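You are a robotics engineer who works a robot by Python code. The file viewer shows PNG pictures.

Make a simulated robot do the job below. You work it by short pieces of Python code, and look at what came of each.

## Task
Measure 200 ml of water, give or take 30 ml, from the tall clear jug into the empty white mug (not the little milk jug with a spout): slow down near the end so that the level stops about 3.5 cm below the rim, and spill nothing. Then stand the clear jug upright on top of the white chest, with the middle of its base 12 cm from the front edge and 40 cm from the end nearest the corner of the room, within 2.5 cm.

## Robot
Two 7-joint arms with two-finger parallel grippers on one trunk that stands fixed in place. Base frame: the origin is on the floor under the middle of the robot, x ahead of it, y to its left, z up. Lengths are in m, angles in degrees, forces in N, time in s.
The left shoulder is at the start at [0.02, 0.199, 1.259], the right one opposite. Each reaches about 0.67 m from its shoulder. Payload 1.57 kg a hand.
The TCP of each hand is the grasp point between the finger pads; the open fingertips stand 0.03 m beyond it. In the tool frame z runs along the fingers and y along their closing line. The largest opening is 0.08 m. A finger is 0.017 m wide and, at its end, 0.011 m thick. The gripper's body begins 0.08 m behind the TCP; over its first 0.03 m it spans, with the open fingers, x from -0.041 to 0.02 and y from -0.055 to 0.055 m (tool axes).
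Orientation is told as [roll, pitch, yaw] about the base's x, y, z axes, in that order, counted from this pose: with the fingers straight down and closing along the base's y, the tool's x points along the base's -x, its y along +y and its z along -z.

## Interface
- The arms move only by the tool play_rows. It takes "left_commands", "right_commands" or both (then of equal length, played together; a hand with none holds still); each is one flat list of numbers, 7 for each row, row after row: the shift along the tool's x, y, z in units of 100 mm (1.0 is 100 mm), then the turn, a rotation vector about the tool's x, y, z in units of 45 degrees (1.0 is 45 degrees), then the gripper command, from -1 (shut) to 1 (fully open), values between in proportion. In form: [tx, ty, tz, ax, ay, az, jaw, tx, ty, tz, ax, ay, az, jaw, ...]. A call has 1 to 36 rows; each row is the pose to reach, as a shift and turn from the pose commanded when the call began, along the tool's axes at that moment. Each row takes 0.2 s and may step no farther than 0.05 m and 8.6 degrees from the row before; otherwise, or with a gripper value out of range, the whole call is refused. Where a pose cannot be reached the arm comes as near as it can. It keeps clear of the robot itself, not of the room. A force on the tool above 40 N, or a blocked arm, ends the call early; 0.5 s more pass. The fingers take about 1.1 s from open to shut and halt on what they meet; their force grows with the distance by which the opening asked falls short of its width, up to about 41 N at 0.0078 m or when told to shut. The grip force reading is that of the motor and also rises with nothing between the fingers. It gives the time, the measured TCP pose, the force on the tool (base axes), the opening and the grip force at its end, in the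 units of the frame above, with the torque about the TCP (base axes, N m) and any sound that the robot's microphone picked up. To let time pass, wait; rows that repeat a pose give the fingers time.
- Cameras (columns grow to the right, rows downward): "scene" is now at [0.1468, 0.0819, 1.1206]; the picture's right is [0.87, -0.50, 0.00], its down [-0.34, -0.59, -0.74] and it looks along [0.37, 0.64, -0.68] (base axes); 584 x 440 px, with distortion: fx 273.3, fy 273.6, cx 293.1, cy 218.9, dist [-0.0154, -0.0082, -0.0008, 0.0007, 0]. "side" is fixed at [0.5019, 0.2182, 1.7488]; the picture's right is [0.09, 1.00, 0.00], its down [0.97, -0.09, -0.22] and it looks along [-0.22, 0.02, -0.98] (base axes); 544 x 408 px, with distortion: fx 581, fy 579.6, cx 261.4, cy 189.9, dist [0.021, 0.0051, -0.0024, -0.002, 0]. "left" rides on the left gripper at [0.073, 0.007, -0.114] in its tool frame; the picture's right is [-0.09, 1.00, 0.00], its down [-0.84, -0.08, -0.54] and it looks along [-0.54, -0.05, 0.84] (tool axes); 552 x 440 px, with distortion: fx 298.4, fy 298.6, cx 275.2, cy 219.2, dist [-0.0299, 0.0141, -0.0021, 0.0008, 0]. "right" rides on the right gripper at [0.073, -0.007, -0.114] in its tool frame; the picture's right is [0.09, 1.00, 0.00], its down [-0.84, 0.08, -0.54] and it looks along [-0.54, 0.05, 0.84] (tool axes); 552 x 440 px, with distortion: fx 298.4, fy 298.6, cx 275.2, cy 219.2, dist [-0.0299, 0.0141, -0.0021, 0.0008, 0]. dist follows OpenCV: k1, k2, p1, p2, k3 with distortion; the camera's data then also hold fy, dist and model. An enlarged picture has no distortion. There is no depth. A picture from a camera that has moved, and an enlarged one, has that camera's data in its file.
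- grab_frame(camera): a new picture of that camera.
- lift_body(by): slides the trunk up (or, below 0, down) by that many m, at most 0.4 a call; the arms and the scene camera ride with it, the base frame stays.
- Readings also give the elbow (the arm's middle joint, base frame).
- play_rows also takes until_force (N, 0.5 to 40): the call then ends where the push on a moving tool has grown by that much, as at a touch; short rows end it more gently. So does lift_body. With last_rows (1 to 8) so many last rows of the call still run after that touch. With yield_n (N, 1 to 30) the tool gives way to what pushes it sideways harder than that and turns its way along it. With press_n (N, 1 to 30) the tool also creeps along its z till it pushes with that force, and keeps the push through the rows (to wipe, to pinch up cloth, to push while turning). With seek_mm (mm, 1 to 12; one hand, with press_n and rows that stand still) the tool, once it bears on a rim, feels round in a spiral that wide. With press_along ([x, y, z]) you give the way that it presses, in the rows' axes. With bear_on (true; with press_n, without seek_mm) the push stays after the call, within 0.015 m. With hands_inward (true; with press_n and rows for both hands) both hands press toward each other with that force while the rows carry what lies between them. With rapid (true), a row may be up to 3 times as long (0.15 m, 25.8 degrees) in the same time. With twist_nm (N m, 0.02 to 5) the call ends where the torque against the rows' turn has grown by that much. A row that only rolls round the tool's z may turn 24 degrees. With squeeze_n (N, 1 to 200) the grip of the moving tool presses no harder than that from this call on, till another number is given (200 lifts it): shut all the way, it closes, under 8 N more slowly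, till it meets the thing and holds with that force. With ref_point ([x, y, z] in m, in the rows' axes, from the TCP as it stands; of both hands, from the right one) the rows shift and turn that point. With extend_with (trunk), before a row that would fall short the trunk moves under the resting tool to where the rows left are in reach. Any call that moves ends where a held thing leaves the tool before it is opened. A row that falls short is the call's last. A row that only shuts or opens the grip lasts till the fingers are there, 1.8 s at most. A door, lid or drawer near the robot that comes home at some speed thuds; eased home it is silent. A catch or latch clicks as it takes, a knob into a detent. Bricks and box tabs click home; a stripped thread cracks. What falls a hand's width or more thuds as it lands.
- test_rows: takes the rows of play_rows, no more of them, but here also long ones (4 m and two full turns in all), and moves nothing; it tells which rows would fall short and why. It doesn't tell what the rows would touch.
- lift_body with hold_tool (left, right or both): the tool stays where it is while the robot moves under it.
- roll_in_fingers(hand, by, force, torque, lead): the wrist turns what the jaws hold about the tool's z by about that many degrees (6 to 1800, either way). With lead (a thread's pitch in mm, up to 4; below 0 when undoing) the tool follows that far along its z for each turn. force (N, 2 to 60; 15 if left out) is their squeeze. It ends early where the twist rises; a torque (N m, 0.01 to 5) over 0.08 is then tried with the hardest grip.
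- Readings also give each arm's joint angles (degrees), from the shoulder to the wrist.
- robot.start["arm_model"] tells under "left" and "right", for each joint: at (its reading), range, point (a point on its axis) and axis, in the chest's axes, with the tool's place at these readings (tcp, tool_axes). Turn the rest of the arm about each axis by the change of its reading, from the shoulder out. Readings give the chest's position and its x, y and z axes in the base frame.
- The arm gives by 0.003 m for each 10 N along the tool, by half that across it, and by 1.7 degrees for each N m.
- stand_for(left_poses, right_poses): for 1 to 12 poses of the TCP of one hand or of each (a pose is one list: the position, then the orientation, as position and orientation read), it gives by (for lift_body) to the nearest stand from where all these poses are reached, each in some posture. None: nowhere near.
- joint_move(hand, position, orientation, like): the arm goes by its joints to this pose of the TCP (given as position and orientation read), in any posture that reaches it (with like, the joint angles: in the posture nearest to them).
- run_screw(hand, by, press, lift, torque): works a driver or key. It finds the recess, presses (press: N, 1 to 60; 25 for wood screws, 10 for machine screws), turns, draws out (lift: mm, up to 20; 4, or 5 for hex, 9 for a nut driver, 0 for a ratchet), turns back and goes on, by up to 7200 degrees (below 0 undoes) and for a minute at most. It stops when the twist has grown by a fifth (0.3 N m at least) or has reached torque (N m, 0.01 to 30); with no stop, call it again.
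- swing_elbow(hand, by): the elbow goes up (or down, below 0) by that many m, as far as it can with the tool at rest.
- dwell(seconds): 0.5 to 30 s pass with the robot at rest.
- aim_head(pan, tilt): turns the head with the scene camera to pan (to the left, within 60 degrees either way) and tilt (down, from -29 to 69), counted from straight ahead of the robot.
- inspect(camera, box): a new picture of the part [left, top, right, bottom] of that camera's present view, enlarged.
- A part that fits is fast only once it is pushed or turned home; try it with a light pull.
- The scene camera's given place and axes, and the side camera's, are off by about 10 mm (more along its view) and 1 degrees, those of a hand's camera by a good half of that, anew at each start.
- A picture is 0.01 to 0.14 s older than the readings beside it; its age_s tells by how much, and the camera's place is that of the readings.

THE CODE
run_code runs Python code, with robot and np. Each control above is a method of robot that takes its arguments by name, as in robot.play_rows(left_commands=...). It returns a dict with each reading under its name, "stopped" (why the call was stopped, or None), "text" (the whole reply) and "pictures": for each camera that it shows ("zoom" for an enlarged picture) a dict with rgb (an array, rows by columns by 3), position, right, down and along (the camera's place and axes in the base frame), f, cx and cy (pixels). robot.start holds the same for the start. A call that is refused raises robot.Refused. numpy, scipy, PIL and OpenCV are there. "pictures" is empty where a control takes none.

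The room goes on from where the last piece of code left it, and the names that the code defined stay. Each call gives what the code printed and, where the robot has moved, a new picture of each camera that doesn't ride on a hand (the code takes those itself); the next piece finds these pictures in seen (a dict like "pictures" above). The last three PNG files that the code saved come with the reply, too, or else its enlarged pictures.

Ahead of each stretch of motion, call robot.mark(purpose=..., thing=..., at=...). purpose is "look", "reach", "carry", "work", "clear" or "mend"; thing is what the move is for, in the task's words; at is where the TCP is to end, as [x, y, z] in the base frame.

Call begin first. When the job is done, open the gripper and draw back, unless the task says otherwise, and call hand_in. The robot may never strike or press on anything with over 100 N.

Request:
begin()

```text
The code runs in /workdir/runs/start0.
clock: 0.0
left_position: [0.2974, 0.3583, 1.106]
left_orientation: [0.1, -0.1, 0.0]
left_contact_force: [-0.2, -0.5, 0.2]
left_moment: [-0.03, 0.02, 0.02]
left_width: 0.0802
left_grasp_force: 0.1
left_joint angles: [53.9, 71.3, -31.9, 104.0, 84.4, -115.2, 25.7]
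left_elbow: [0.1075, 0.4183, 1.2236]
right_position: [0.2929, 0.0365, 1.1417]
right_orientation: [-0.1, -0.1, 0.0]
right_contact_force: [-0.1, 0.0, -0.6]
right_moment: [-0.03, -0.02, 0.0]
right_width: 0.0801
right_grasp_force: 0.1
right_joint angles: [90.0, -1.9, -67.8, 86.0, -91.6, 112.2, -92.4]
right_elbow: [0.2589, -0.1643, 1.27]
trunk travel left (down, up): [-0.634, 0.606]
chest position: [0.0005, 0.0002, 1.2594]
chest axes: [[1.0, 0.0, 0.0], [0.0, 1.0, 0.0], [0.0, 0.0, 1.0]]
head pan, tilt: [60.2, 42.5]
at 0 s; pictures: scene, side
```

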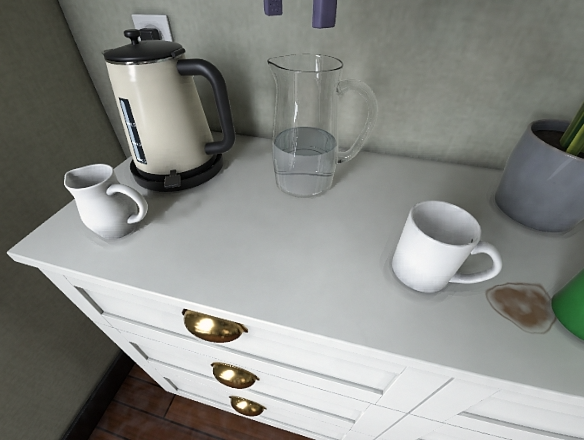

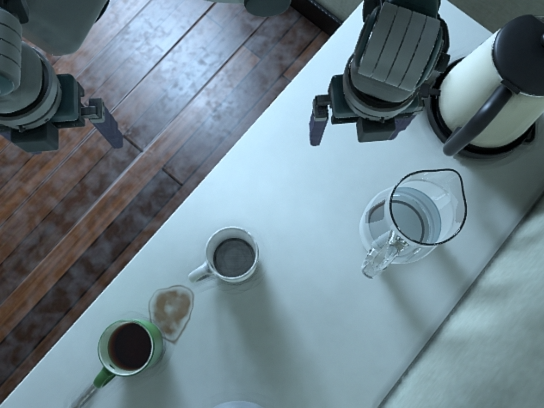

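```python
s=robot.start
print(s.keys())
for k,v in s.items():
    if k not in('pictures','text'): print(k,v)
for k,p in s['pictures'].items():
    print(k,{a:b for a,b in p.items() if a!='rgb'})
from PIL import Image
L=robot.grab_frame(camera='left'); R=robot.grab_frame(camera='right')
for n,r in (('left',L),('right',R)):
    p=r['pictures'][n]; print(n,{a:b for a,b in p.items() if a!='rgb'})
    Image.fromarray(p['rgb']).resize((1104,880),Image.LANCZOS).save(n+'0.png')
```

```text
dict_keys(['stopped', 'text', 'clock', 'left_position', 'left_orientation', 'left_contact_force', 'left_moment', 'left_width', 'left_grasp_force', 'left_joint angles', 'left_elbow', 'right_position', 'right_orientation', 'right_contact_force', 'right_moment', 'right_width', 'right_grasp_force', 'right_joint angles', 'right_elbow', 'trunk travel left (down, up)', 'chest position', 'chest axes', 'head pan, tilt', 'pictures', 'arm_model'])
stopped None
clock 0.0
left_position [0.2974, 0.3583, 1.106]
left_orientation [0.1, -0.1, 0.0]
left_contact_force [-0.2, -0.5, 0.2]
left_moment [-0.03, 0.02, 0.02]
left_width 0.0802
left_grasp_force 0.1
left_joint angles [53.9, 71.3, -31.9, 104.0, 84.4, -115.2, 25.7]
left_elbow [0.1075, 0.4183, 1.2236]
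right_position [0.2929, 0.0365, 1.1417]
right_orientation [-0.1, -0.1, 0.0]
right_contact_force [-0.1, 0.0, -0.6]
right_moment [-0.03, -0.02, 0.0]
right_width 0.0801
right_grasp_force 0.1
right_joint angles [90.0, -1.9, -67.8, 86.0, -91.6, 112.2, -92.4]
right_elbow [0.2589, -0.1643, 1.27]
trunk travel left (down, up) [-0.634, 0.606]
chest position [0.0005, 0.0002, 1.2594]
chest axes [[1.0, 0.0, 0.0], [0.0, 1.0, 0.0], [0.0, 0.0, 1.0]]
head pan, tilt [60.2, 42.5]
arm_model {'left': {'at': [53.87, 71.34, -31.86, 103.98, 84.38, -115.17, 25.72], 'range': [[-66.0, 170.0], [-23.0, 147.0], [-147.0, 147.0], [2.0, 144.0], [-164.0, 164.0], [-115.0, 115.0], [-172.0, 172.0]], 'point': [[0.02, 0.1378, 0.0], [0.02, 0.1989, 0.0], [0.0385, 0.2669, -0.0135], [0.1055, 0.4211, -0.0349], [0.1754, 0.4164, -0.0072], [0.2979, 0.3574, 0.0567], [0.2979, 0.3574, 0.0017]], 'axis': [[0.0, -1.0, 0.0], [0.5896, 0.0, 0.8077], [-0.2585, -0.9474, 0.1887], [0.3388, -0.2718, -0.9008], [-0.8154, 0.3928, -0.4252], [-0.4339, -0.9009, 0.0], [0.0, -0.0001, 1.0]], 'slides': [False, False, False, False, False, False, False], 'tcp': [0.2979, 0.3574, -0.1533], 'tool_axes': [[-1.0, -0.0001, 0.0], [-0.0001, 1.0, 0.0001], [0.0, 0.0001, -1.0]]}, 'right': {'at': [89.99, -1.95, -67.78, 85.99, -91.64, 112.16, -92.38], 'range': [[-66.0, 170.0], [-23.0, 147.0], [-147.0, 147.0], [2.0, 144.0], [-164.0, 164.0], [-115.0, 115.0], [-172.0, 172.0]], 'point': [[0.02, -0.1378, 0.0], [0.02, -0.1989, 0.0], [0.0917, -0.1965, 0.0], [0.2582, -0.1666, 0.0099], [0.2871, -0.102, 0.0358], [0.2929, 0.0369, 0.0925], [0.2929, 0.0369, 0.0375]], 'axis': [[0.0, -1.0, 0.0], [-0.0001, 0.0, -1.0], [0.9994, 0.0339, -0.0001], [0.013, -0.3779, 0.9258], [0.0386, 0.9253, 0.3772], [-0.9991, 0.0417, 0.0], [0.0, 0.0, -1.0]], 'slides': [False, False, False, False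, False, False, False], 'tcp': [0.2929, 0.0369, -0.1175], 'tool_axes': [[-1.0, 0.0002, 0.0], [0.0002, 1.0, 0.0], [0.0, 0.0, -1.0]]}}
scene {'position': array([0.1468, 0.0819, 1.1206]), 'right': array([ 0.8674, -0.4976,  0.    ]), 'down': array([-0.3358, -0.5855, -0.7379]), 'along': array([ 0.3671,  0.64  , -0.675 ]), 'f': 273.3, 'cx': 293.1, 'cy': 218.9, 'fy': 273.6, 'dist': array([-0.0154, -0.0082, -0.0008,  0.0007,  0.    ]), 'model': 'radial', 'age_s': 0.033}
right {'position': array([0.2189, 0.0297, 1.2552]), 'right': array([-0.0918,  0.9958,  0.0025]), 'down': array([0.8373, 0.0758, 0.5414]), 'along': array([ 0.539 ,  0.0518, -0.8408]), 'f': 298.4, 'cx': 275.2, 'cy': 219.2, 'fy': 298.6, 'dist': array([-0.0299,  0.0141, -0.0021,  0.0008,  0.    ]), 'model': 'radial', 'age_s': 0.032}
left {'position': array([0.2236, 0.3638, 1.221 ]), 'right': array([ 9.210e-02,  9.958e-01, -2.000e-04]), 'down': array([ 0.837 , -0.0773,  0.5417]), 'along': array([ 0.5393, -0.05  , -0.8406]), 'f': 298.4, 'cx': 275.2, 'cy': 219.2, 'fy': 298.6, 'dist': array([-0.0299,  0.0141, -0.0021,  0.0008,  0.    ]), 'model': 'radial', 'age_s': 0.025}
side {'position': array([0.5019, 0.2182, 1.7488]), 'right': array([0.0879, 0.9961, 0.    ]), 'down': array([ 0.9725, -0.0859, -0.2165]), 'along': array([-0.2157,  0.019 , -0.9763]), 'f': 581.0, 'cx': 261.4, 'cy': 189.9, 'fy': 579.6, 'dist': array([ 0.021 ,  0.0051, -0.0024, -0.002 ,  0.    ]), 'model': 'radial', 'age_s': 0.077}
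left {'position': array([0.2236, 0.3638, 1.221 ]), 'right': array([ 9.210e-02,  9.958e-01, -2.000e-04]), 'down': array([ 0.837 , -0.0773,  0.5417]), 'along': array([ 0.5393, -0.05  , -0.8406]), 'f': 298.4, 'cx': 275.2, 'cy': 219.2, 'fy': 298.6, 'dist': array([-0.0299,  0.0141, -0.0021,  0.0008,  0.    ]), 'model': 'radial', 'age_s': 0.025}
right {'position': array([0.2189, 0.0297, 1.2552]), 'right': array([-0.0918,  0.9958,  0.0025]), 'down': array([0.8373, 0.0758, 0.5414]), 'along': array([ 0.539 ,  0.0518, -0.8408]), 'f': 298.4, 'cx': 275.2, 'cy': 219.2, 'fy': 298.6, 'dist': array([-0.0299,  0.0141, -0.0021,  0.0008,  0.    ]), 'model': 'radial', 'age_s': 0.032}
at 0 s; pictures: left0.png, right0.png
```

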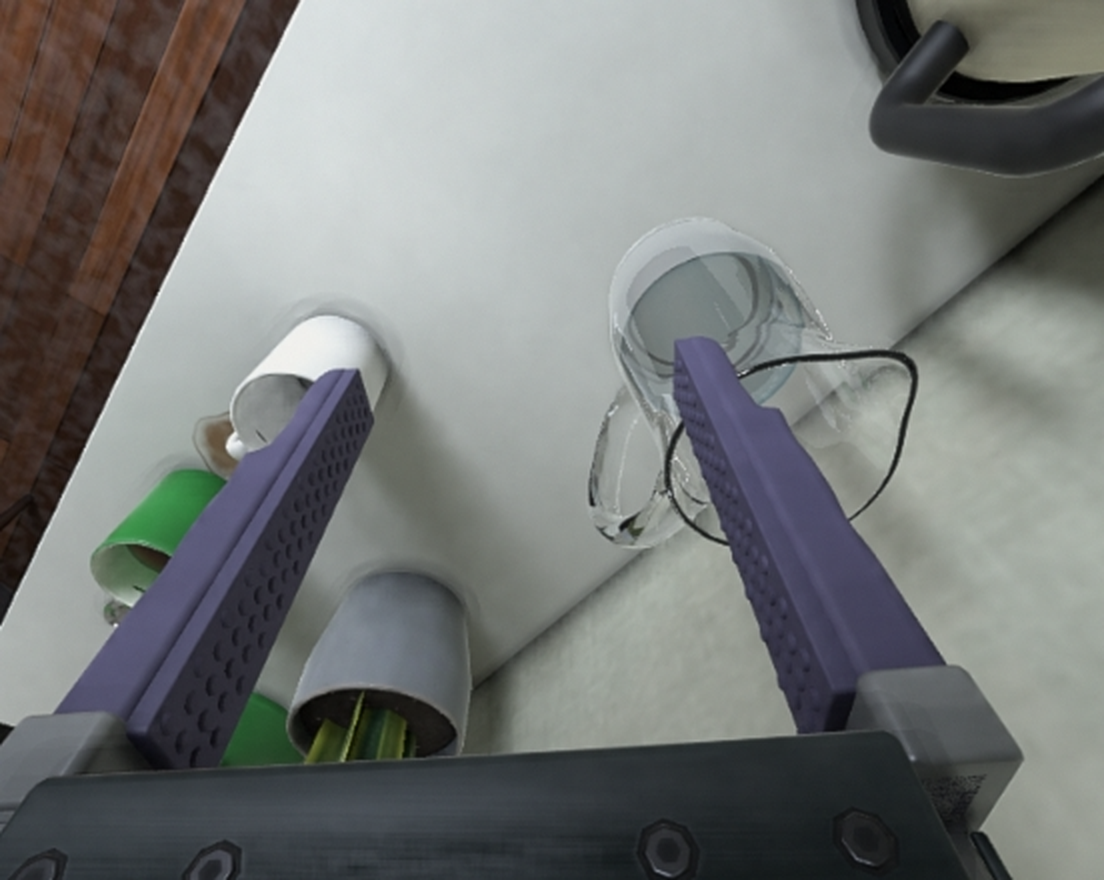

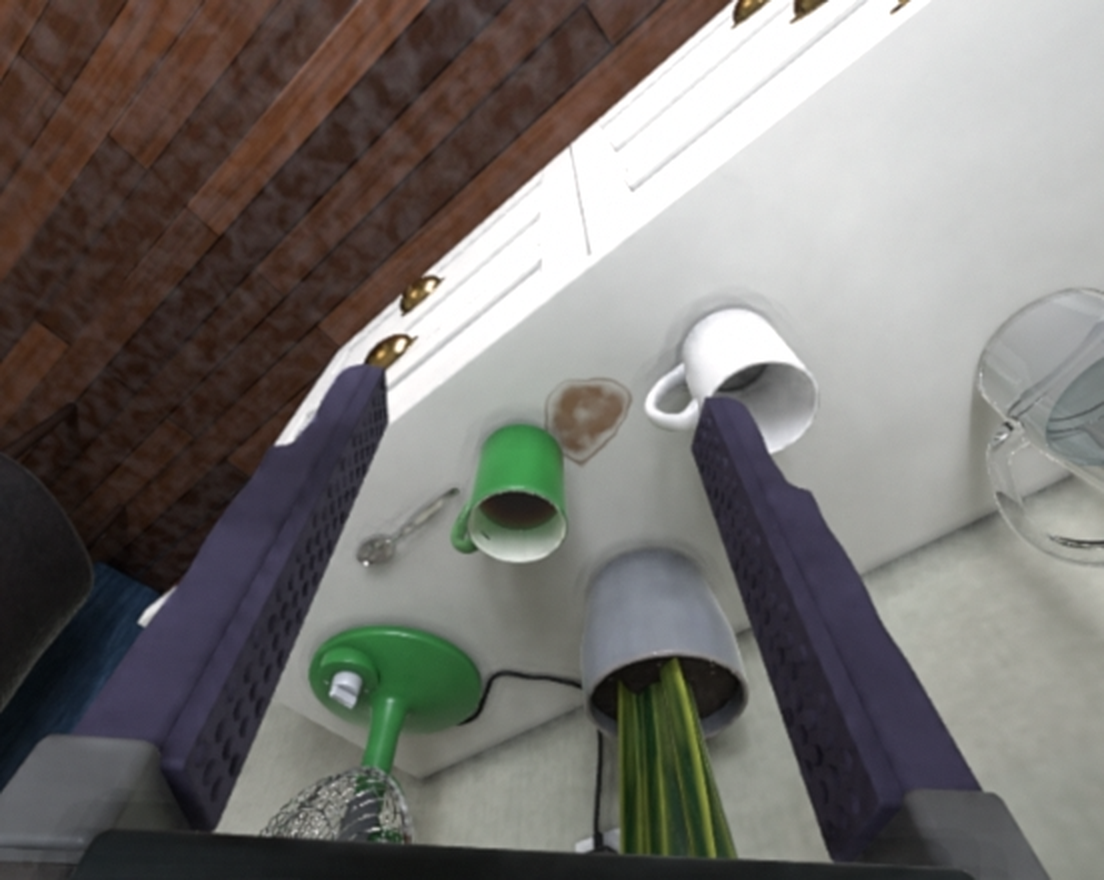

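```python
import cv2
from PIL import Image, ImageDraw
P0={'scene':s['pictures']['scene'],'side':s['pictures']['side'],'left':L['pictures']['left'],'right':R['pictures']['right']}
def K(p): return np.array([[p['f'],0,p['cx']],[0,p.get('fy',p['f']),p['cy']],[0,0,1.]])
def Rm(p): return np.array([p['right'],p['down'],p['along']],float)
def D(p): return np.array(p.get('dist',np.zeros(5)),float) if p.get('dist') is not None else np.zeros(5)
def ray(p,uv):
    n=cv2.undistortPoints(np.array([[uv]],float),K(p),D(p))[0,0]
    d=Rm(p).T@np.array([n[0],n[1],1]); return np.array(p['position'],float),d/np.linalg.norm(d)
def proj(p,X):
    X=np.atleast_2d(np.array(X,float)); c=(X-p['position'])@Rm(p).T
    return cv2.projectPoints(c,np.zeros(3),np.zeros(3),K(p),D(p))[0][:,0]
def onz(p,uv,z):
    o,d=ray(p,uv); return o+d*(z-o[2])/d[2]
def tri(*obs):
    A=np.zeros((3,3));b=np.zeros(3);rs=[ray(p,uv) for p,uv in obs]
    for o,d in rs:
        M=np.eye(3)-np.outer(d,d);A+=M;b+=M@o
    X=np.linalg.solve(A,b)
    return X,[round(float(np.linalg.norm(np.cross(X-o,d))),4) for o,d in rs]
Z={}
def zoom(name,cam,box):
    r=robot.inspect(camera=cam,box=box); p=r['pictures']['zoom']; Z[name]=p
    Image.fromarray(p['rgb']).save(name+'.png'); print(name,p['rgb'].shape,{a:b for a,b in p.items() if a!='rgb'}); return p
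zoom('sc_jug','scene',[230,40,410,210]);zoom('sc_mug','scene',[380,185,520,305]);zoom('sd_jug','side',[340,150,490,295])
```

```text
sc_jug (443, 584, 3) {'position': array([0.1468, 0.0819, 1.1206]), 'right': array([ 0.8674, -0.4976,  0.    ]), 'down': array([-0.3358, -0.5855, -0.7379]), 'along': array([ 0.3671,  0.64  , -0.675 ]), 'f': 705.1, 'cx': 221.9, 'cy': 465.6, 'age_s': 0.033}
sc_mug (443, 584, 3) {'position': array([0.1468, 0.0819, 1.1206]), 'right': array([ 0.8674, -0.4976,  0.    ]), 'down': array([-0.3358, -0.5855, -0.7379]), 'along': array([ 0.3671,  0.64  , -0.675 ]), 'f': 992.9, 'cx': -285.3, 'cy': 124.1, 'age_s': 0.033}
sd_jug (410, 544, 3) {'position': array([0.5019, 0.2182, 1.7488]), 'right': array([0.0879, 0.9961, 0.    ]), 'down': array([ 0.9725, -0.0859, -0.2165]), 'along': array([-0.2157,  0.019 , -0.9763]), 'f': 1636.2, 'cx': -160.4, 'cy': 112.4, 'age_s': 0.077}
at 0 s; pictures: sc_jug.png, sc_mug.png, sd_jug.png
```

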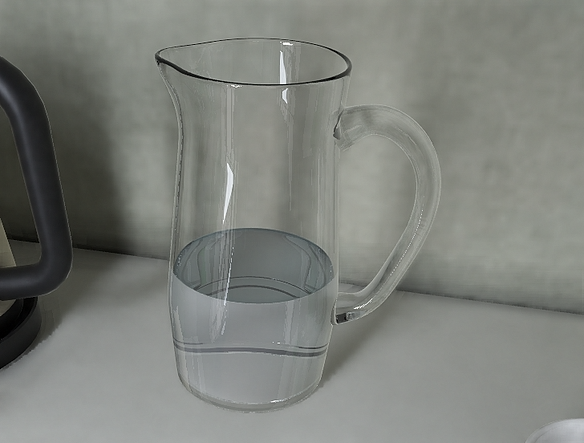

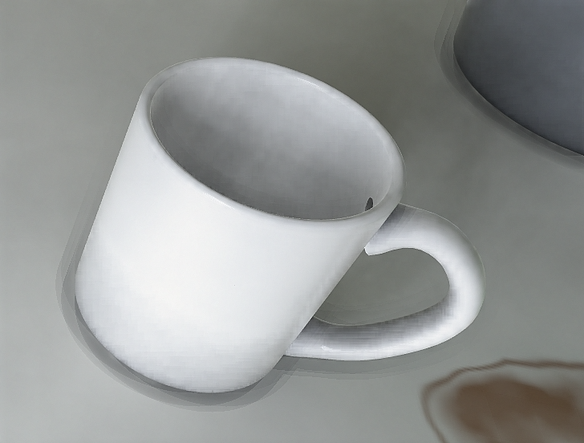

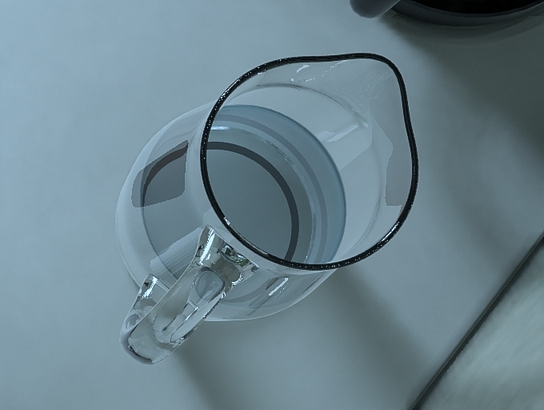

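```python
zoom('sd_mug','side',[140,210,290,350]);zoom('sc_left','scene',[0,120,200,300]);
for n in ('scene','side'):
    Image.fromarray(P0[n]['rgb']).resize((P0[n]['rgb'].shape[1]*2,P0[n]['rgb'].shape[0]*2),Image.LANCZOS).save(n+'0.png')
```

```text
sd_mug (410, 544, 3) {'position': array([0.5019, 0.2182, 1.7488]), 'right': array([0.0879, 0.9961, 0.    ]), 'down': array([ 0.9725, -0.0859, -0.2165]), 'along': array([-0.2157,  0.019 , -0.9763]), 'f': 1695.3, 'cx': 406.8, 'cy': -59.0, 'age_s': 0.077}
sc_left (443, 584, 3) {'position': array([0.1468, 0.0819, 1.1206]), 'right': array([ 0.8674, -0.4976,  0.    ]), 'down': array([-0.3358, -0.5855, -0.7379]), 'along': array([ 0.3671,  0.64  , -0.675 ]), 'f': 647.6, 'cx': 750.3, 'cy': 242.6, 'age_s': 0.033}
at 0 s; pictures: sc_left.png, scene0.png, side0.png
```

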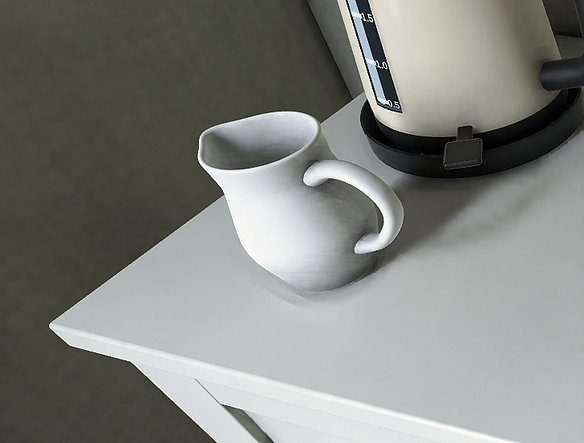

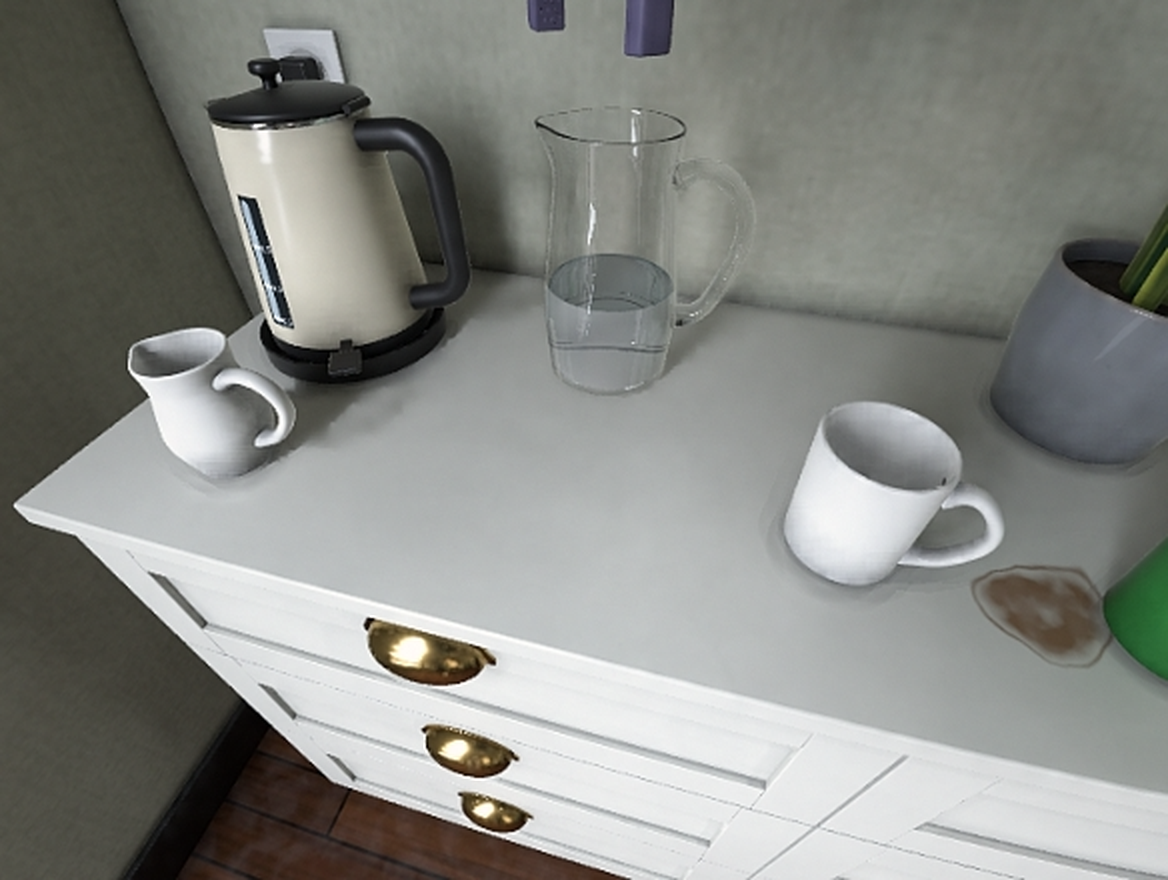

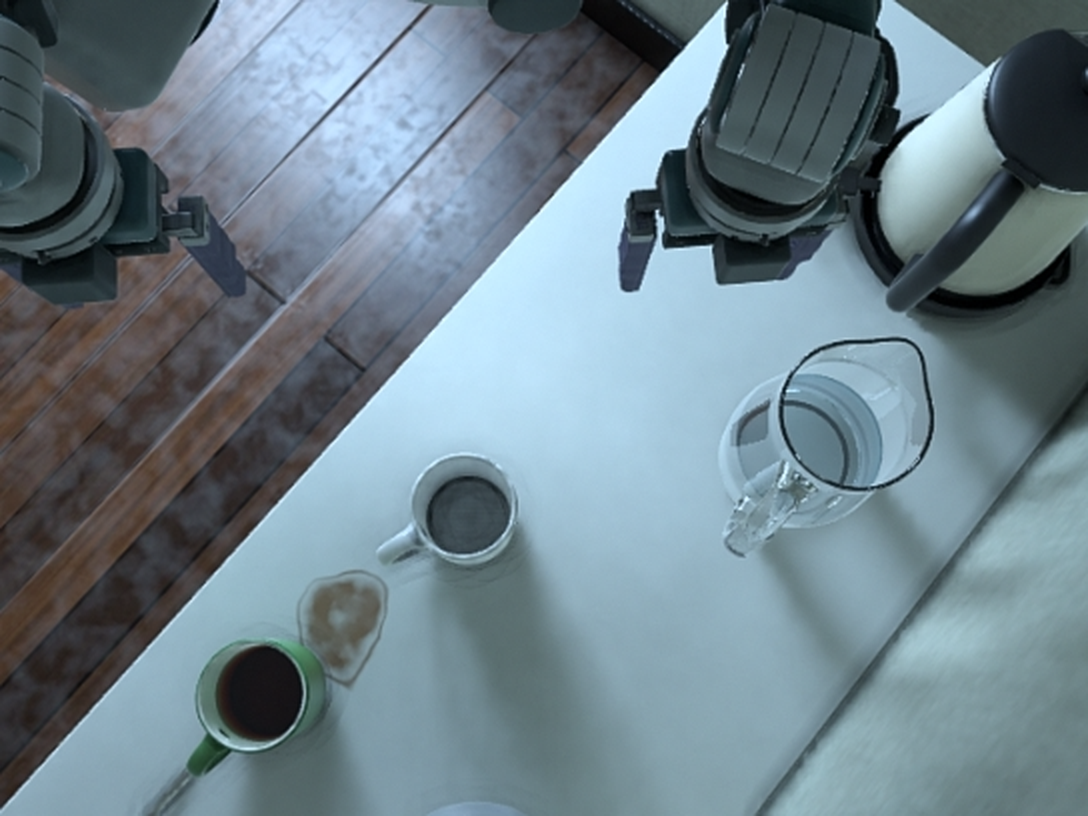

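```python
zoom('l_jug','left',[280,95,470,290]);zoom('r_mug','right',[260,135,430,250]);zoom('l_mug','left',[85,140,215,250])
```

```text
l_jug (443, 552, 3) {'position': array([0.2236, 0.3638, 1.221 ]), 'right': array([ 9.210e-02,  9.958e-01, -2.000e-04]), 'down': array([ 0.837 , -0.0773,  0.5417]), 'along': array([ 0.5393, -0.05  , -0.8406]), 'f': 671.1, 'cx': 49.1, 'cy': 281.1, 'age_s': 0.025}
r_mug (443, 552, 3) {'position': array([0.2189, 0.0297, 1.2552]), 'right': array([-0.0918,  0.9958,  0.0025]), 'down': array([0.8373, 0.0758, 0.5414]), 'along': array([ 0.539 ,  0.0518, -0.8408]), 'f': 962.8, 'cx': 49.1, 'cy': 307.4, 'age_s': 0.032}
l_mug (443, 552, 3) {'position': array([0.2236, 0.3638, 1.221 ]), 'right': array([ 9.210e-02,  9.958e-01, -2.000e-04]), 'down': array([ 0.837 , -0.0773,  0.5417]), 'along': array([ 0.5393, -0.05  , -0.8406]), 'f': 1189.2, 'cx': 779.8, 'cy': 317.7, 'age_s': 0.025}
at 0 s; pictures: l_jug.png, r_mug.png, l_mug.png
```

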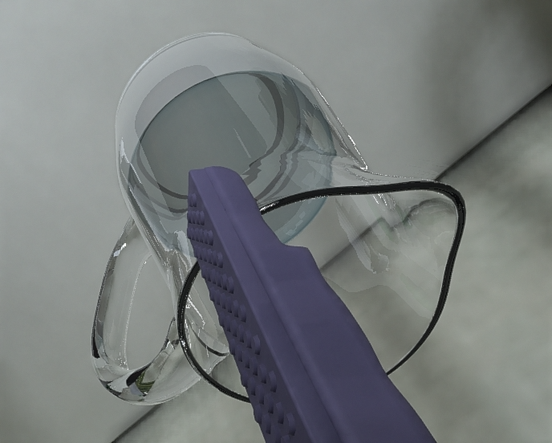

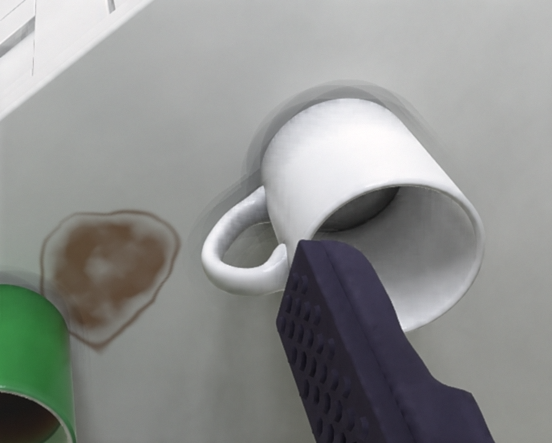

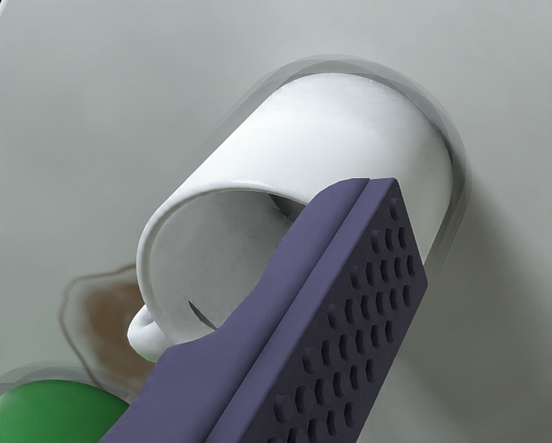

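View /workdir/runs/start0/sd_mug.png

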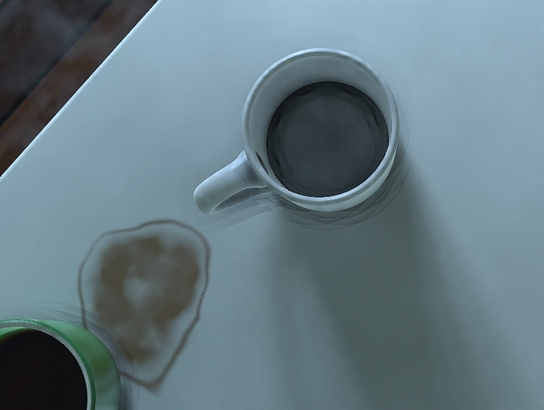

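```python
from scipy.spatial.transform import Rotation as Ro
R0=np.diag([-1.,1,-1])
def Rt(o): return Ro.from_euler('xyz',o,degrees=True).as_matrix()@R0
def show(name,p,pts=None,k=2):
    im=Image.fromarray(p['rgb']).resize((p['rgb'].shape[1]*k,p['rgb'].shape[0]*k),Image.LANCZOS); d=ImageDraw.Draw(im)
    if pts is not None:
        for u,v in proj(p,pts): 
            u=(u+.5)*k;v=(v+.5)*k; d.ellipse([u-1.5,v-1.5,u+1.5,v+1.5],fill=(255,0,0))
    im.save(name+'.png')
def tips(pos,o,w=0.08):
    return np.array([np.array(pos)+Rt(o)@np.array([x,sg*(w/2+y),0.03]) for sg in(-1,1) for x in(-.0085,.0085) for y in (0,.011)])
T=np.vstack([tips(s['left_position'],s['left_orientation']),tips(s['right_position'],s['right_orientation'])])
for n,c,b in (('sc_f','scene',[250,0,350,75]),('sd_f','side',[280,90,420,170]),('sd_f2','side',[70,85,160,160])):
    p=zoom(n,c,b); show(n,p,T)
```

```text
sc_f (443, 584, 3) {'position': array([0.1468, 0.0819, 1.1206]), 'right': array([ 0.8674, -0.4976,  0.    ]), 'down': array([-0.3358, -0.5855, -0.7379]), 'along': array([ 0.3671,  0.64  , -0.675 ]), 'f': 1568.2, 'cx': 252.7, 'cy': 1270.4, 'age_s': 0.033}
sd_f (410, 544, 3) {'position': array([0.5019, 0.2182, 1.7488]), 'right': array([0.0879, 0.9961, 0.    ]), 'down': array([ 0.9725, -0.0859, -0.2165]), 'along': array([-0.2157,  0.019 , -0.9763]), 'f': 2258.5, 'cx': -72.6, 'cy': 437.7, 'age_s': 0.077}
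sd_f2 (410, 544, 3) {'position': array([0.5019, 0.2182, 1.7488]), 'right': array([0.0879, 0.9961, 0.    ]), 'down': array([ 0.9725, -0.0859, -0.2165]), 'along': array([-0.2157,  0.019 , -0.9763]), 'f': 3173.1, 'cx': 1068.1, 'cy': 571.8, 'age_s': 0.077}
at 0 s; pictures: sc_f.png, sd_f.png, sd_f2.png
```

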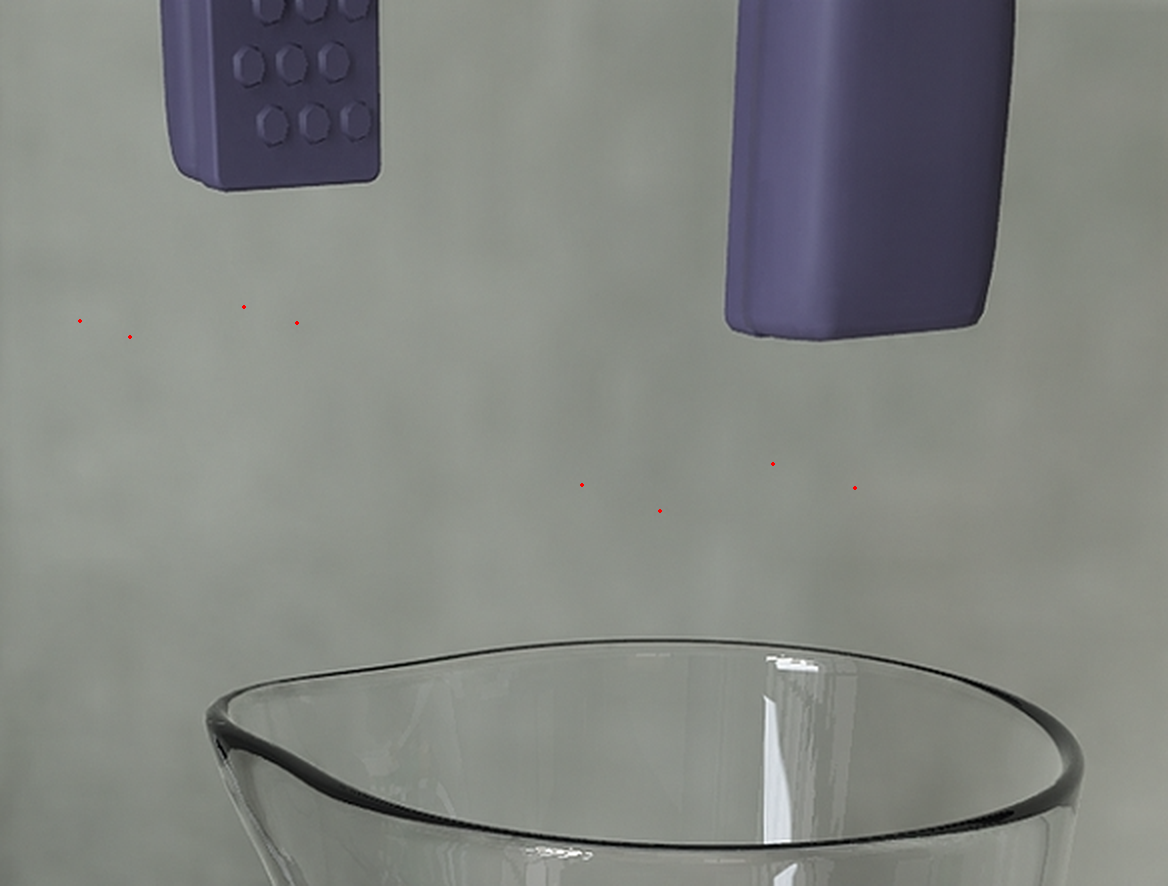

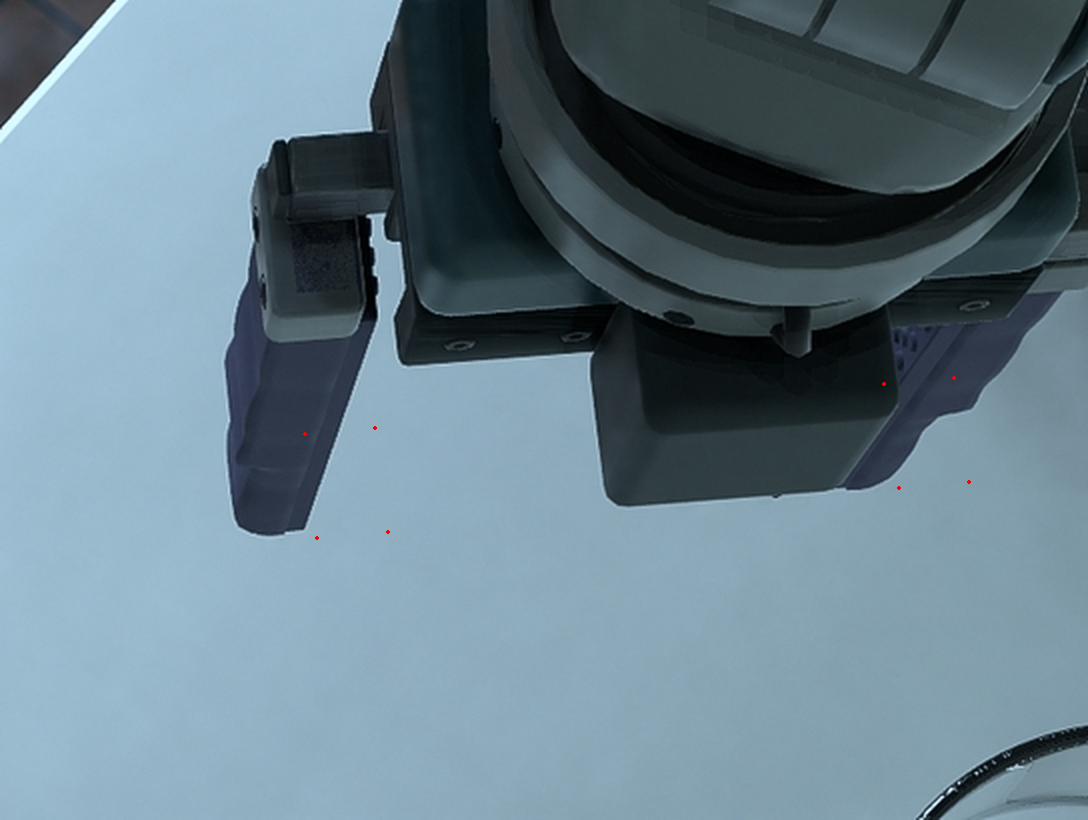

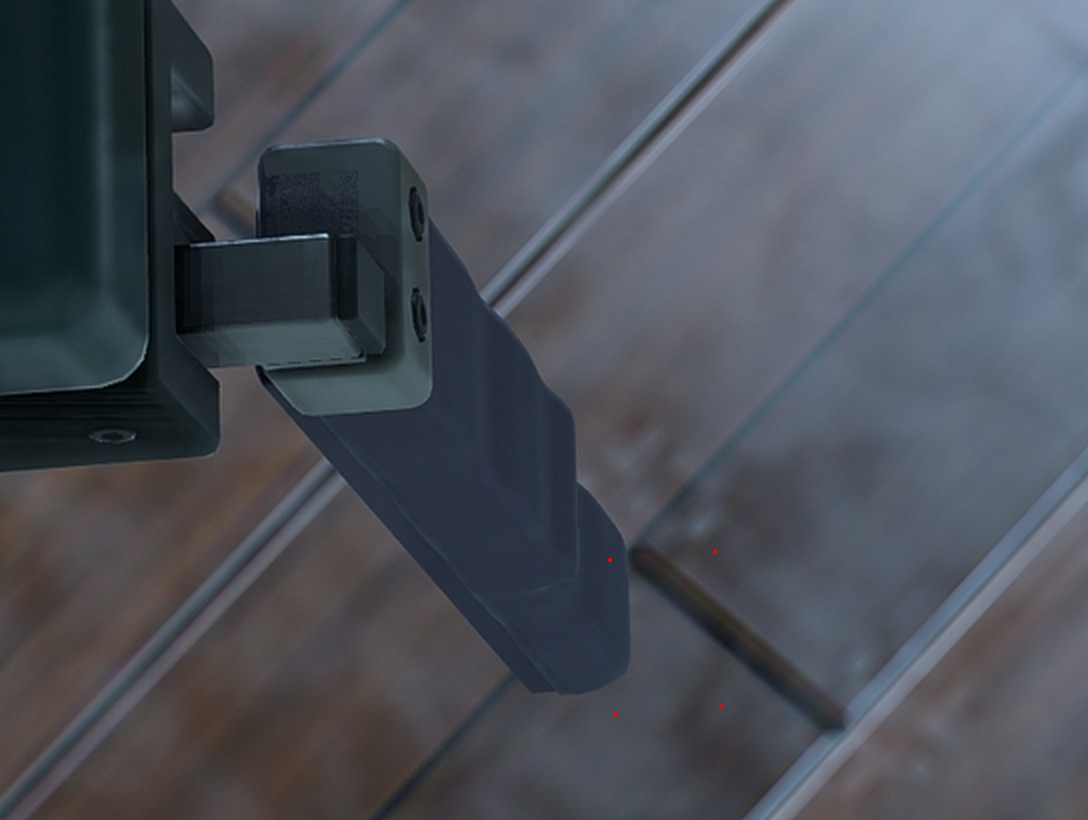

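```python
from scipy.optimize import least_squares
from scipy.ndimage import map_coordinates, gaussian_filter
def edgepts(p,a,b,n=12,w=3):
    g=gaussian_filter(p['rgb'].astype(float).mean(2),0.6); a=np.array(a,float);b=np.array(b,float)
    t=(b-a)/np.linalg.norm(b-a); nn=np.array([-t[1],t[0]]); out=[]
    for f in np.linspace(0.03,0.97,n):
        c=a+(b-a)*f; ss=np.arange(-w,w+.01,0.1); q=c+ss[:,None]*nn
        v=map_coordinates(g,[q[:,1],q[:,0]],order=3,mode='nearest'); i=np.argmax(np.abs(np.gradient(v))); out.append(q[i])
    return np.array(out)
def h(x): return (np.array(x,float)+.5)/2-.5 if False else np.array(x,float)/2-0.25
cam_of={'sc':'scene','sd':'side','l':'left','r':'right'}
def getp(n): return P0[n] if n in P0 else Z[n]
def camn(n): return n if n in P0 else cam_of[n.split('_')[0]]
cams=['scene','side','left','right']
def corr(p,c):
    q=dict(p); R_=Rm(p); u,_,vt=np.linalg.svd(R_); R_=u@vt
    q['position']=np.array(p['position'])+R_.T@c[:3]; R2=Ro.from_rotvec(c[3:6]).as_matrix()@R_
    q['right'],q['down'],q['along']=R2; return q
lp,lo,rp,ro=s['left_position'],s['left_orientation'],s['right_position'],s['right_orientation']
def tl(v): return np.array(lp)+Rt(lo)@np.array(v)
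def tr(v): return np.array(rp)+Rt(ro)@np.array(v)
known=[('sc_f',h((218,191)),tl([.0085,.04,.03])),('sc_f',h((380,181)),tl([-.0085,.04,.03])),('sc_f',h((727,331)),tl([.0085,-.04,.03])),
('sd_f',h((304,529)),tl([-.0085,-.04,.03])),('sd_f',h((843,489)),tl([-.0085,.04,.03])),('sd_f2',h((533,692)),tr([-.0085,.04,.03])),
('l_mug',(396,178),tl([.0085,-.04,.03])),('l_mug',(427,283),tl([-.0085,-.04,.03])),('l_jug',(189,170),tl([.0085,.04,.03])),
('r_mug',(300,240),tr([.0085,.04,.03])),('r_mug',(276,320),tr([-.0085,.04,.03])),('right',h((384,368)),tr([.0085,-.04,.03]))]
mug_in={'sd_mug':[(320,54),(249,122),(392,125),(320,195)],'sc_mug':[(150,105),(175,72),(220,63),(290,76),(350,106),(388,150),(393,180),(370,210),(320,219),(260,209),(200,181),(163,145)],
'r_mug':[(318,228),(350,198),(400,185),(440,193),(470,222),(478,255),(460,293),(420,323)],'l_mug':[(146,265),(160,225),(195,197),(240,189),(290,198),(152,300)]}
jug_rim={'sd_jug':[(203,160),(210,120),(232,88),(212,205),(240,243),(280,262),(320,267),(365,255),(398,225)],'sc_f':[h(x) for x in [(1073,765),(1020,705),(900,662),(660,639),(1010,817),(880,840),(740,846),(560,836)]],
'l_jug':[(181,320),(188,280),(186,350),(210,382),(245,399),(400,362),(430,325)]}
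pts={'spout':[('sd_jug',(388,61)),('sc_f',h((214,716))),('l_jug',(455,192))],
'stain1':[('sd_mug',(155,390)),('r_mug',(100,350)),('scene',h((1089,665)))],
'stain2':[('sd_mug',(207,244)),('r_mug',(179,240)),('scene',h((974,583)))]}
front={'side':edgepts(P0['side'],h((726,3)),h((2,811))),'left':edgepts(P0['left'],h((299,0)),h((2,624)),w=4),'right':edgepts(P0['right'],h((932,0)),h((400,417)),w=3)}
back={'side':edgepts(P0['side'],h((1088,385)),h((760,810)),w=2),}
for n in cams:
    im=Image.fromarray(P0[n]['rgb']).resize((P0[n]['rgb'].shape[1]*2,P0[n]['rgb'].shape[0]*2),Image.LANCZOS)
front['sc_left']=np.array([(50,325),(200,358),(400,403),(575,442)],float)
front['scene']=np.array([h((600,650)),h((900,726)),h((1160,791))])
endl={'sc_left':[(50,325),(140,258),(224,195),(325,120),(362,93)],'side':[h((897,0)),h((983,67))]}
def unpack(x):
    return {c:x[6*i:6*i+6] for i,c in enumerate(cams)},x[24:]
def res(x,verbose=False):
    C,m=unpack(x); zt,ang,df,de,mx,my,mz,mr,jx,jy,jz,jr=m[:12]; r=[]; out={}
    g=lambda n:corr(getp(n),C[camn(n)])
    for c in cams:
        k=1 if c in('scene','side') else .6
        r+=list(C[c][:3]/(np.array([.007,.007,.012])*k))+list(C[c][3:]/np.radians(.8*k))
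    def add(n,v,sg): out.setdefault(n,[]).extend(np.round(np.array(v)*1000,1)); r.extend(np.array(v)/sg)
    for n,uv,X in known:
        o,d=ray(g(n),uv); add('known',np.cross(X-o,d),.001)
    for nm,dd,cx,cy,cz,cr in(('mug',mug_in,mx,my,mz,mr),('jug',jug_rim,jx,jy,jz,jr)):
        th=np.linspace(0,2*np.pi,720);circ=np.c_[cx+cr*np.cos(th),cy+cr*np.sin(th),cz+0*th]
        for n,l in dd.items():
            p=g(n)
            for uv in l:
                o,d=ray(p,uv); q=o+d*(cz-o[2])/d[2]; rad=q[:2]-[cx,cy]; e=np.linalg.norm(rad)-cr; rad/=np.linalg.norm(rad)
                tg=np.array([-rad[1],rad[0],0]); nn=np.cross(tg,d); nn/=np.linalg.norm(nn)
                add(nm+n,[e*abs(nn[:2]@rad)],.001)
    for i,(nm,l) in enumerate(pts.items()):
        X=m[12+3*i:15+3*i].copy()
        if 'stain' in nm: r.append((X[2]-zt)/.0005)
        for n,uv in l:
            o,d=ray(g(n),uv); add(nm,np.cross(X-o,d),.0015)
    u=np.array([np.cos(ang),np.sin(ang),0]);v=np.array([-np.sin(ang),np.cos(ang),0])
    for nm,dd,nv,dv,tv in(('front',front,v,df,u),('end',endl,u,de,v)):
        for n,l in dd.items():
            p=g(n)
            for uv in l:
                o,d=ray(p,uv); nn=np.cross(tv,d);nn/=np.linalg.norm(nn); add(nm+n,[nn@(nv*dv+[0,0,zt]-o)],.002)
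    if verbose:
        for k,v_ in out.items(): print(k,[float(a) for a in v_])
    return np.array(r)
ini=[tri(*[(getp(n),uv) for n,uv in l]) for l in pts.values()];print(ini)
x0=np.r_[np.zeros(24),.82,-.7,.3,-.3,.41,.17,.92,.037,.38,.43,1.03,.045,np.concatenate([a for a,b in ini])]
sol=least_squares(res,x0,loss='soft_l1',x_scale=0.01); res(sol.x,True)
C,m=unpack(sol.x); np.set_printoptions(precision=4,suppress=True,linewidth=160)
for c in cams: print(c,C[c][:3],np.degrees(C[c][3:]))
print(m,np.degrees(m[1])); print(np.sqrt(np.diag(np.linalg.inv(sol.jac.T@sol.jac)))[24:])
```

```text
[(array([0.3354589 , 0.48700915, 1.02075093]), [0.0038, 0.0033, 0.0052]), (array([0.53014011, 0.07363734, 0.77929386]), [0.0026, 0.0248, 0.0257]), (array([0.45208446, 0.11947596, 0.82310192]), [0.0054, 0.0027, 0.0056])]
known [-0.2, 0.1, -0.1, -0.3, 0.2, 0.4, -0.4, 0.0, -1.6, -2.3, 0.4, 0.7, 2.3, 0.1, -0.6, 0.6, 0.4, -0.3, -0.6, -0.5, -0.1, -0.6, 0.4, -0.5, 0.4, -0.5, 0.1, 0.4, -0.7, -0.0, 0.2, 0.8, 0.4, -0.4, -0.6, -0.1]
mugsd_mug [-0.0, -0.4, 0.3, -1.0]
mugsc_mug [0.2, 0.4, -0.1, -0.7, -0.3, -0.1, 0.3, 0.6, -0.1, -0.3, -0.2, -0.3]
mugr_mug [0.4, 1.1, 0.1, -0.6, -0.9, 0.5, 0.5, 0.3]
mugl_mug [-0.0, -0.4, -0.1, -0.0, 0.1, 0.4]
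jugsd_jug [0.2, 0.2, -0.2, 1.2, 1.8, 0.3, -0.1, 0.2, 0.2]
jugsc_f [-1.0, -1.0, 0.1, 0.6, 0.3, -0.2, -0.6, -0.7]
jugl_jug [-0.5, 0.5, -0.4, -0.3, -0.6, 0.0, -0.3]
spout [0.1, 0.0, 0.0, -0.1, 0.2, 0.7, -0.2, -0.6, -0.5]
stain1 [1.6, -2.4, 0.4, 1.0, 0.1, 0.7, -25.5, 46.1, -31.2]
stain2 [0.6, -1.0, 0.1, -0.3, 0.9, 0.0, -0.2, 0.2, -0.2]
frontside [1.0, 0.6, 0.5, 0.7, 0.5, 0.1, 0.2, 0.4, 0.2, 0.2, 0.0, 0.1]
frontleft [-0.1, -0.1, -0.1, -0.1, -0.0, -0.0, 0.1, 0.2, 0.1, 0.3, 0.2, 0.1]
frontright [-0.4, -0.4, -0.1, -0.2, -0.3, -0.2, 0.1, 0.1, 0.3, 0.5, 0.5, 0.7]
frontsc_left [3.6, 0.3, -3.1, -5.9]
frontscene [-4.4, -3.6, -0.7]
endsc_left [0.7, 0.5, -0.0, -0.4, -0.2]
endside [-1.5, 0.9]
scene [-0.0112  0.0055  0.0022] [ 0.8188 -0.458  -0.1564]
side [ 0.0039 -0.0038 -0.0037] [ 0.3979 -0.5327  0.4376]
left [ 0.0084 -0.0017  0.0059] [ 0.0966 -0.4428 -0.397 ]
right [ 0.0005 -0.0092  0.0077] [ 0.568  -0.272   0.4879]
[ 0.8004 -0.7862  0.2995 -0.4512  0.4077  0.1949  0.8933  0.0363  0.3818  0.4583  1.0091  0.0489  0.3368  0.5028  1.008   0.5316  0.0909  0.8003  0.4574
  0.1245  0.8004] -45.04600000962293
[0.0024 0.004  0.0016 0.0054 0.0015 0.0012 0.0015 0.0004 0.0011 0.0014 0.001  0.0005 0.0014 0.0021 0.0018 0.0034 0.0024 0.0024 0.0026 0.0019 0.0024]
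at 0 s; pictures: none, as the robot has not moved
```

```python
zoom('sc_c','scene',[0,215,100,290]);zoom('sc_e2','scene',[240,290,340,365]);zoom('sc_e3','scene',[480,350,580,425])
```

```text
sc_c (443, 584, 3) {'position': array([0.1468, 0.0819, 1.1206]), 'right': array([ 0.8674, -0.4976,  0.    ]), 'down': array([-0.3358, -0.5855, -0.7379]), 'along': array([ 0.3671,  0.64  , -0.675 ]), 'f': 1463.0, 'cx': 1629.4, 'cy': 33.6, 'age_s': 0.033}
sc_e2 (443, 584, 3) {'position': array([0.1468, 0.0819, 1.1206]), 'right': array([ 0.8674, -0.4976,  0.    ]), 'down': array([-0.3358, -0.5855, -0.7379]), 'along': array([ 0.3671,  0.64  , -0.675 ]), 'f': 1585.6, 'cx': 310.4, 'cy': -411.6, 'age_s': 0.033}
sc_e3 (443, 584, 3) {'position': array([0.1468, 0.0819, 1.1206]), 'right': array([ 0.8674, -0.4976,  0.    ]), 'down': array([-0.3358, -0.5855, -0.7379]), 'along': array([ 0.3671,  0.64  , -0.675 ]), 'f': 1394.1, 'cx': -967.1, 'cy': -676.4, 'age_s': 0.033}
at 0 s; pictures: sc_c.png, sc_e2.png, sc_e3.png
```

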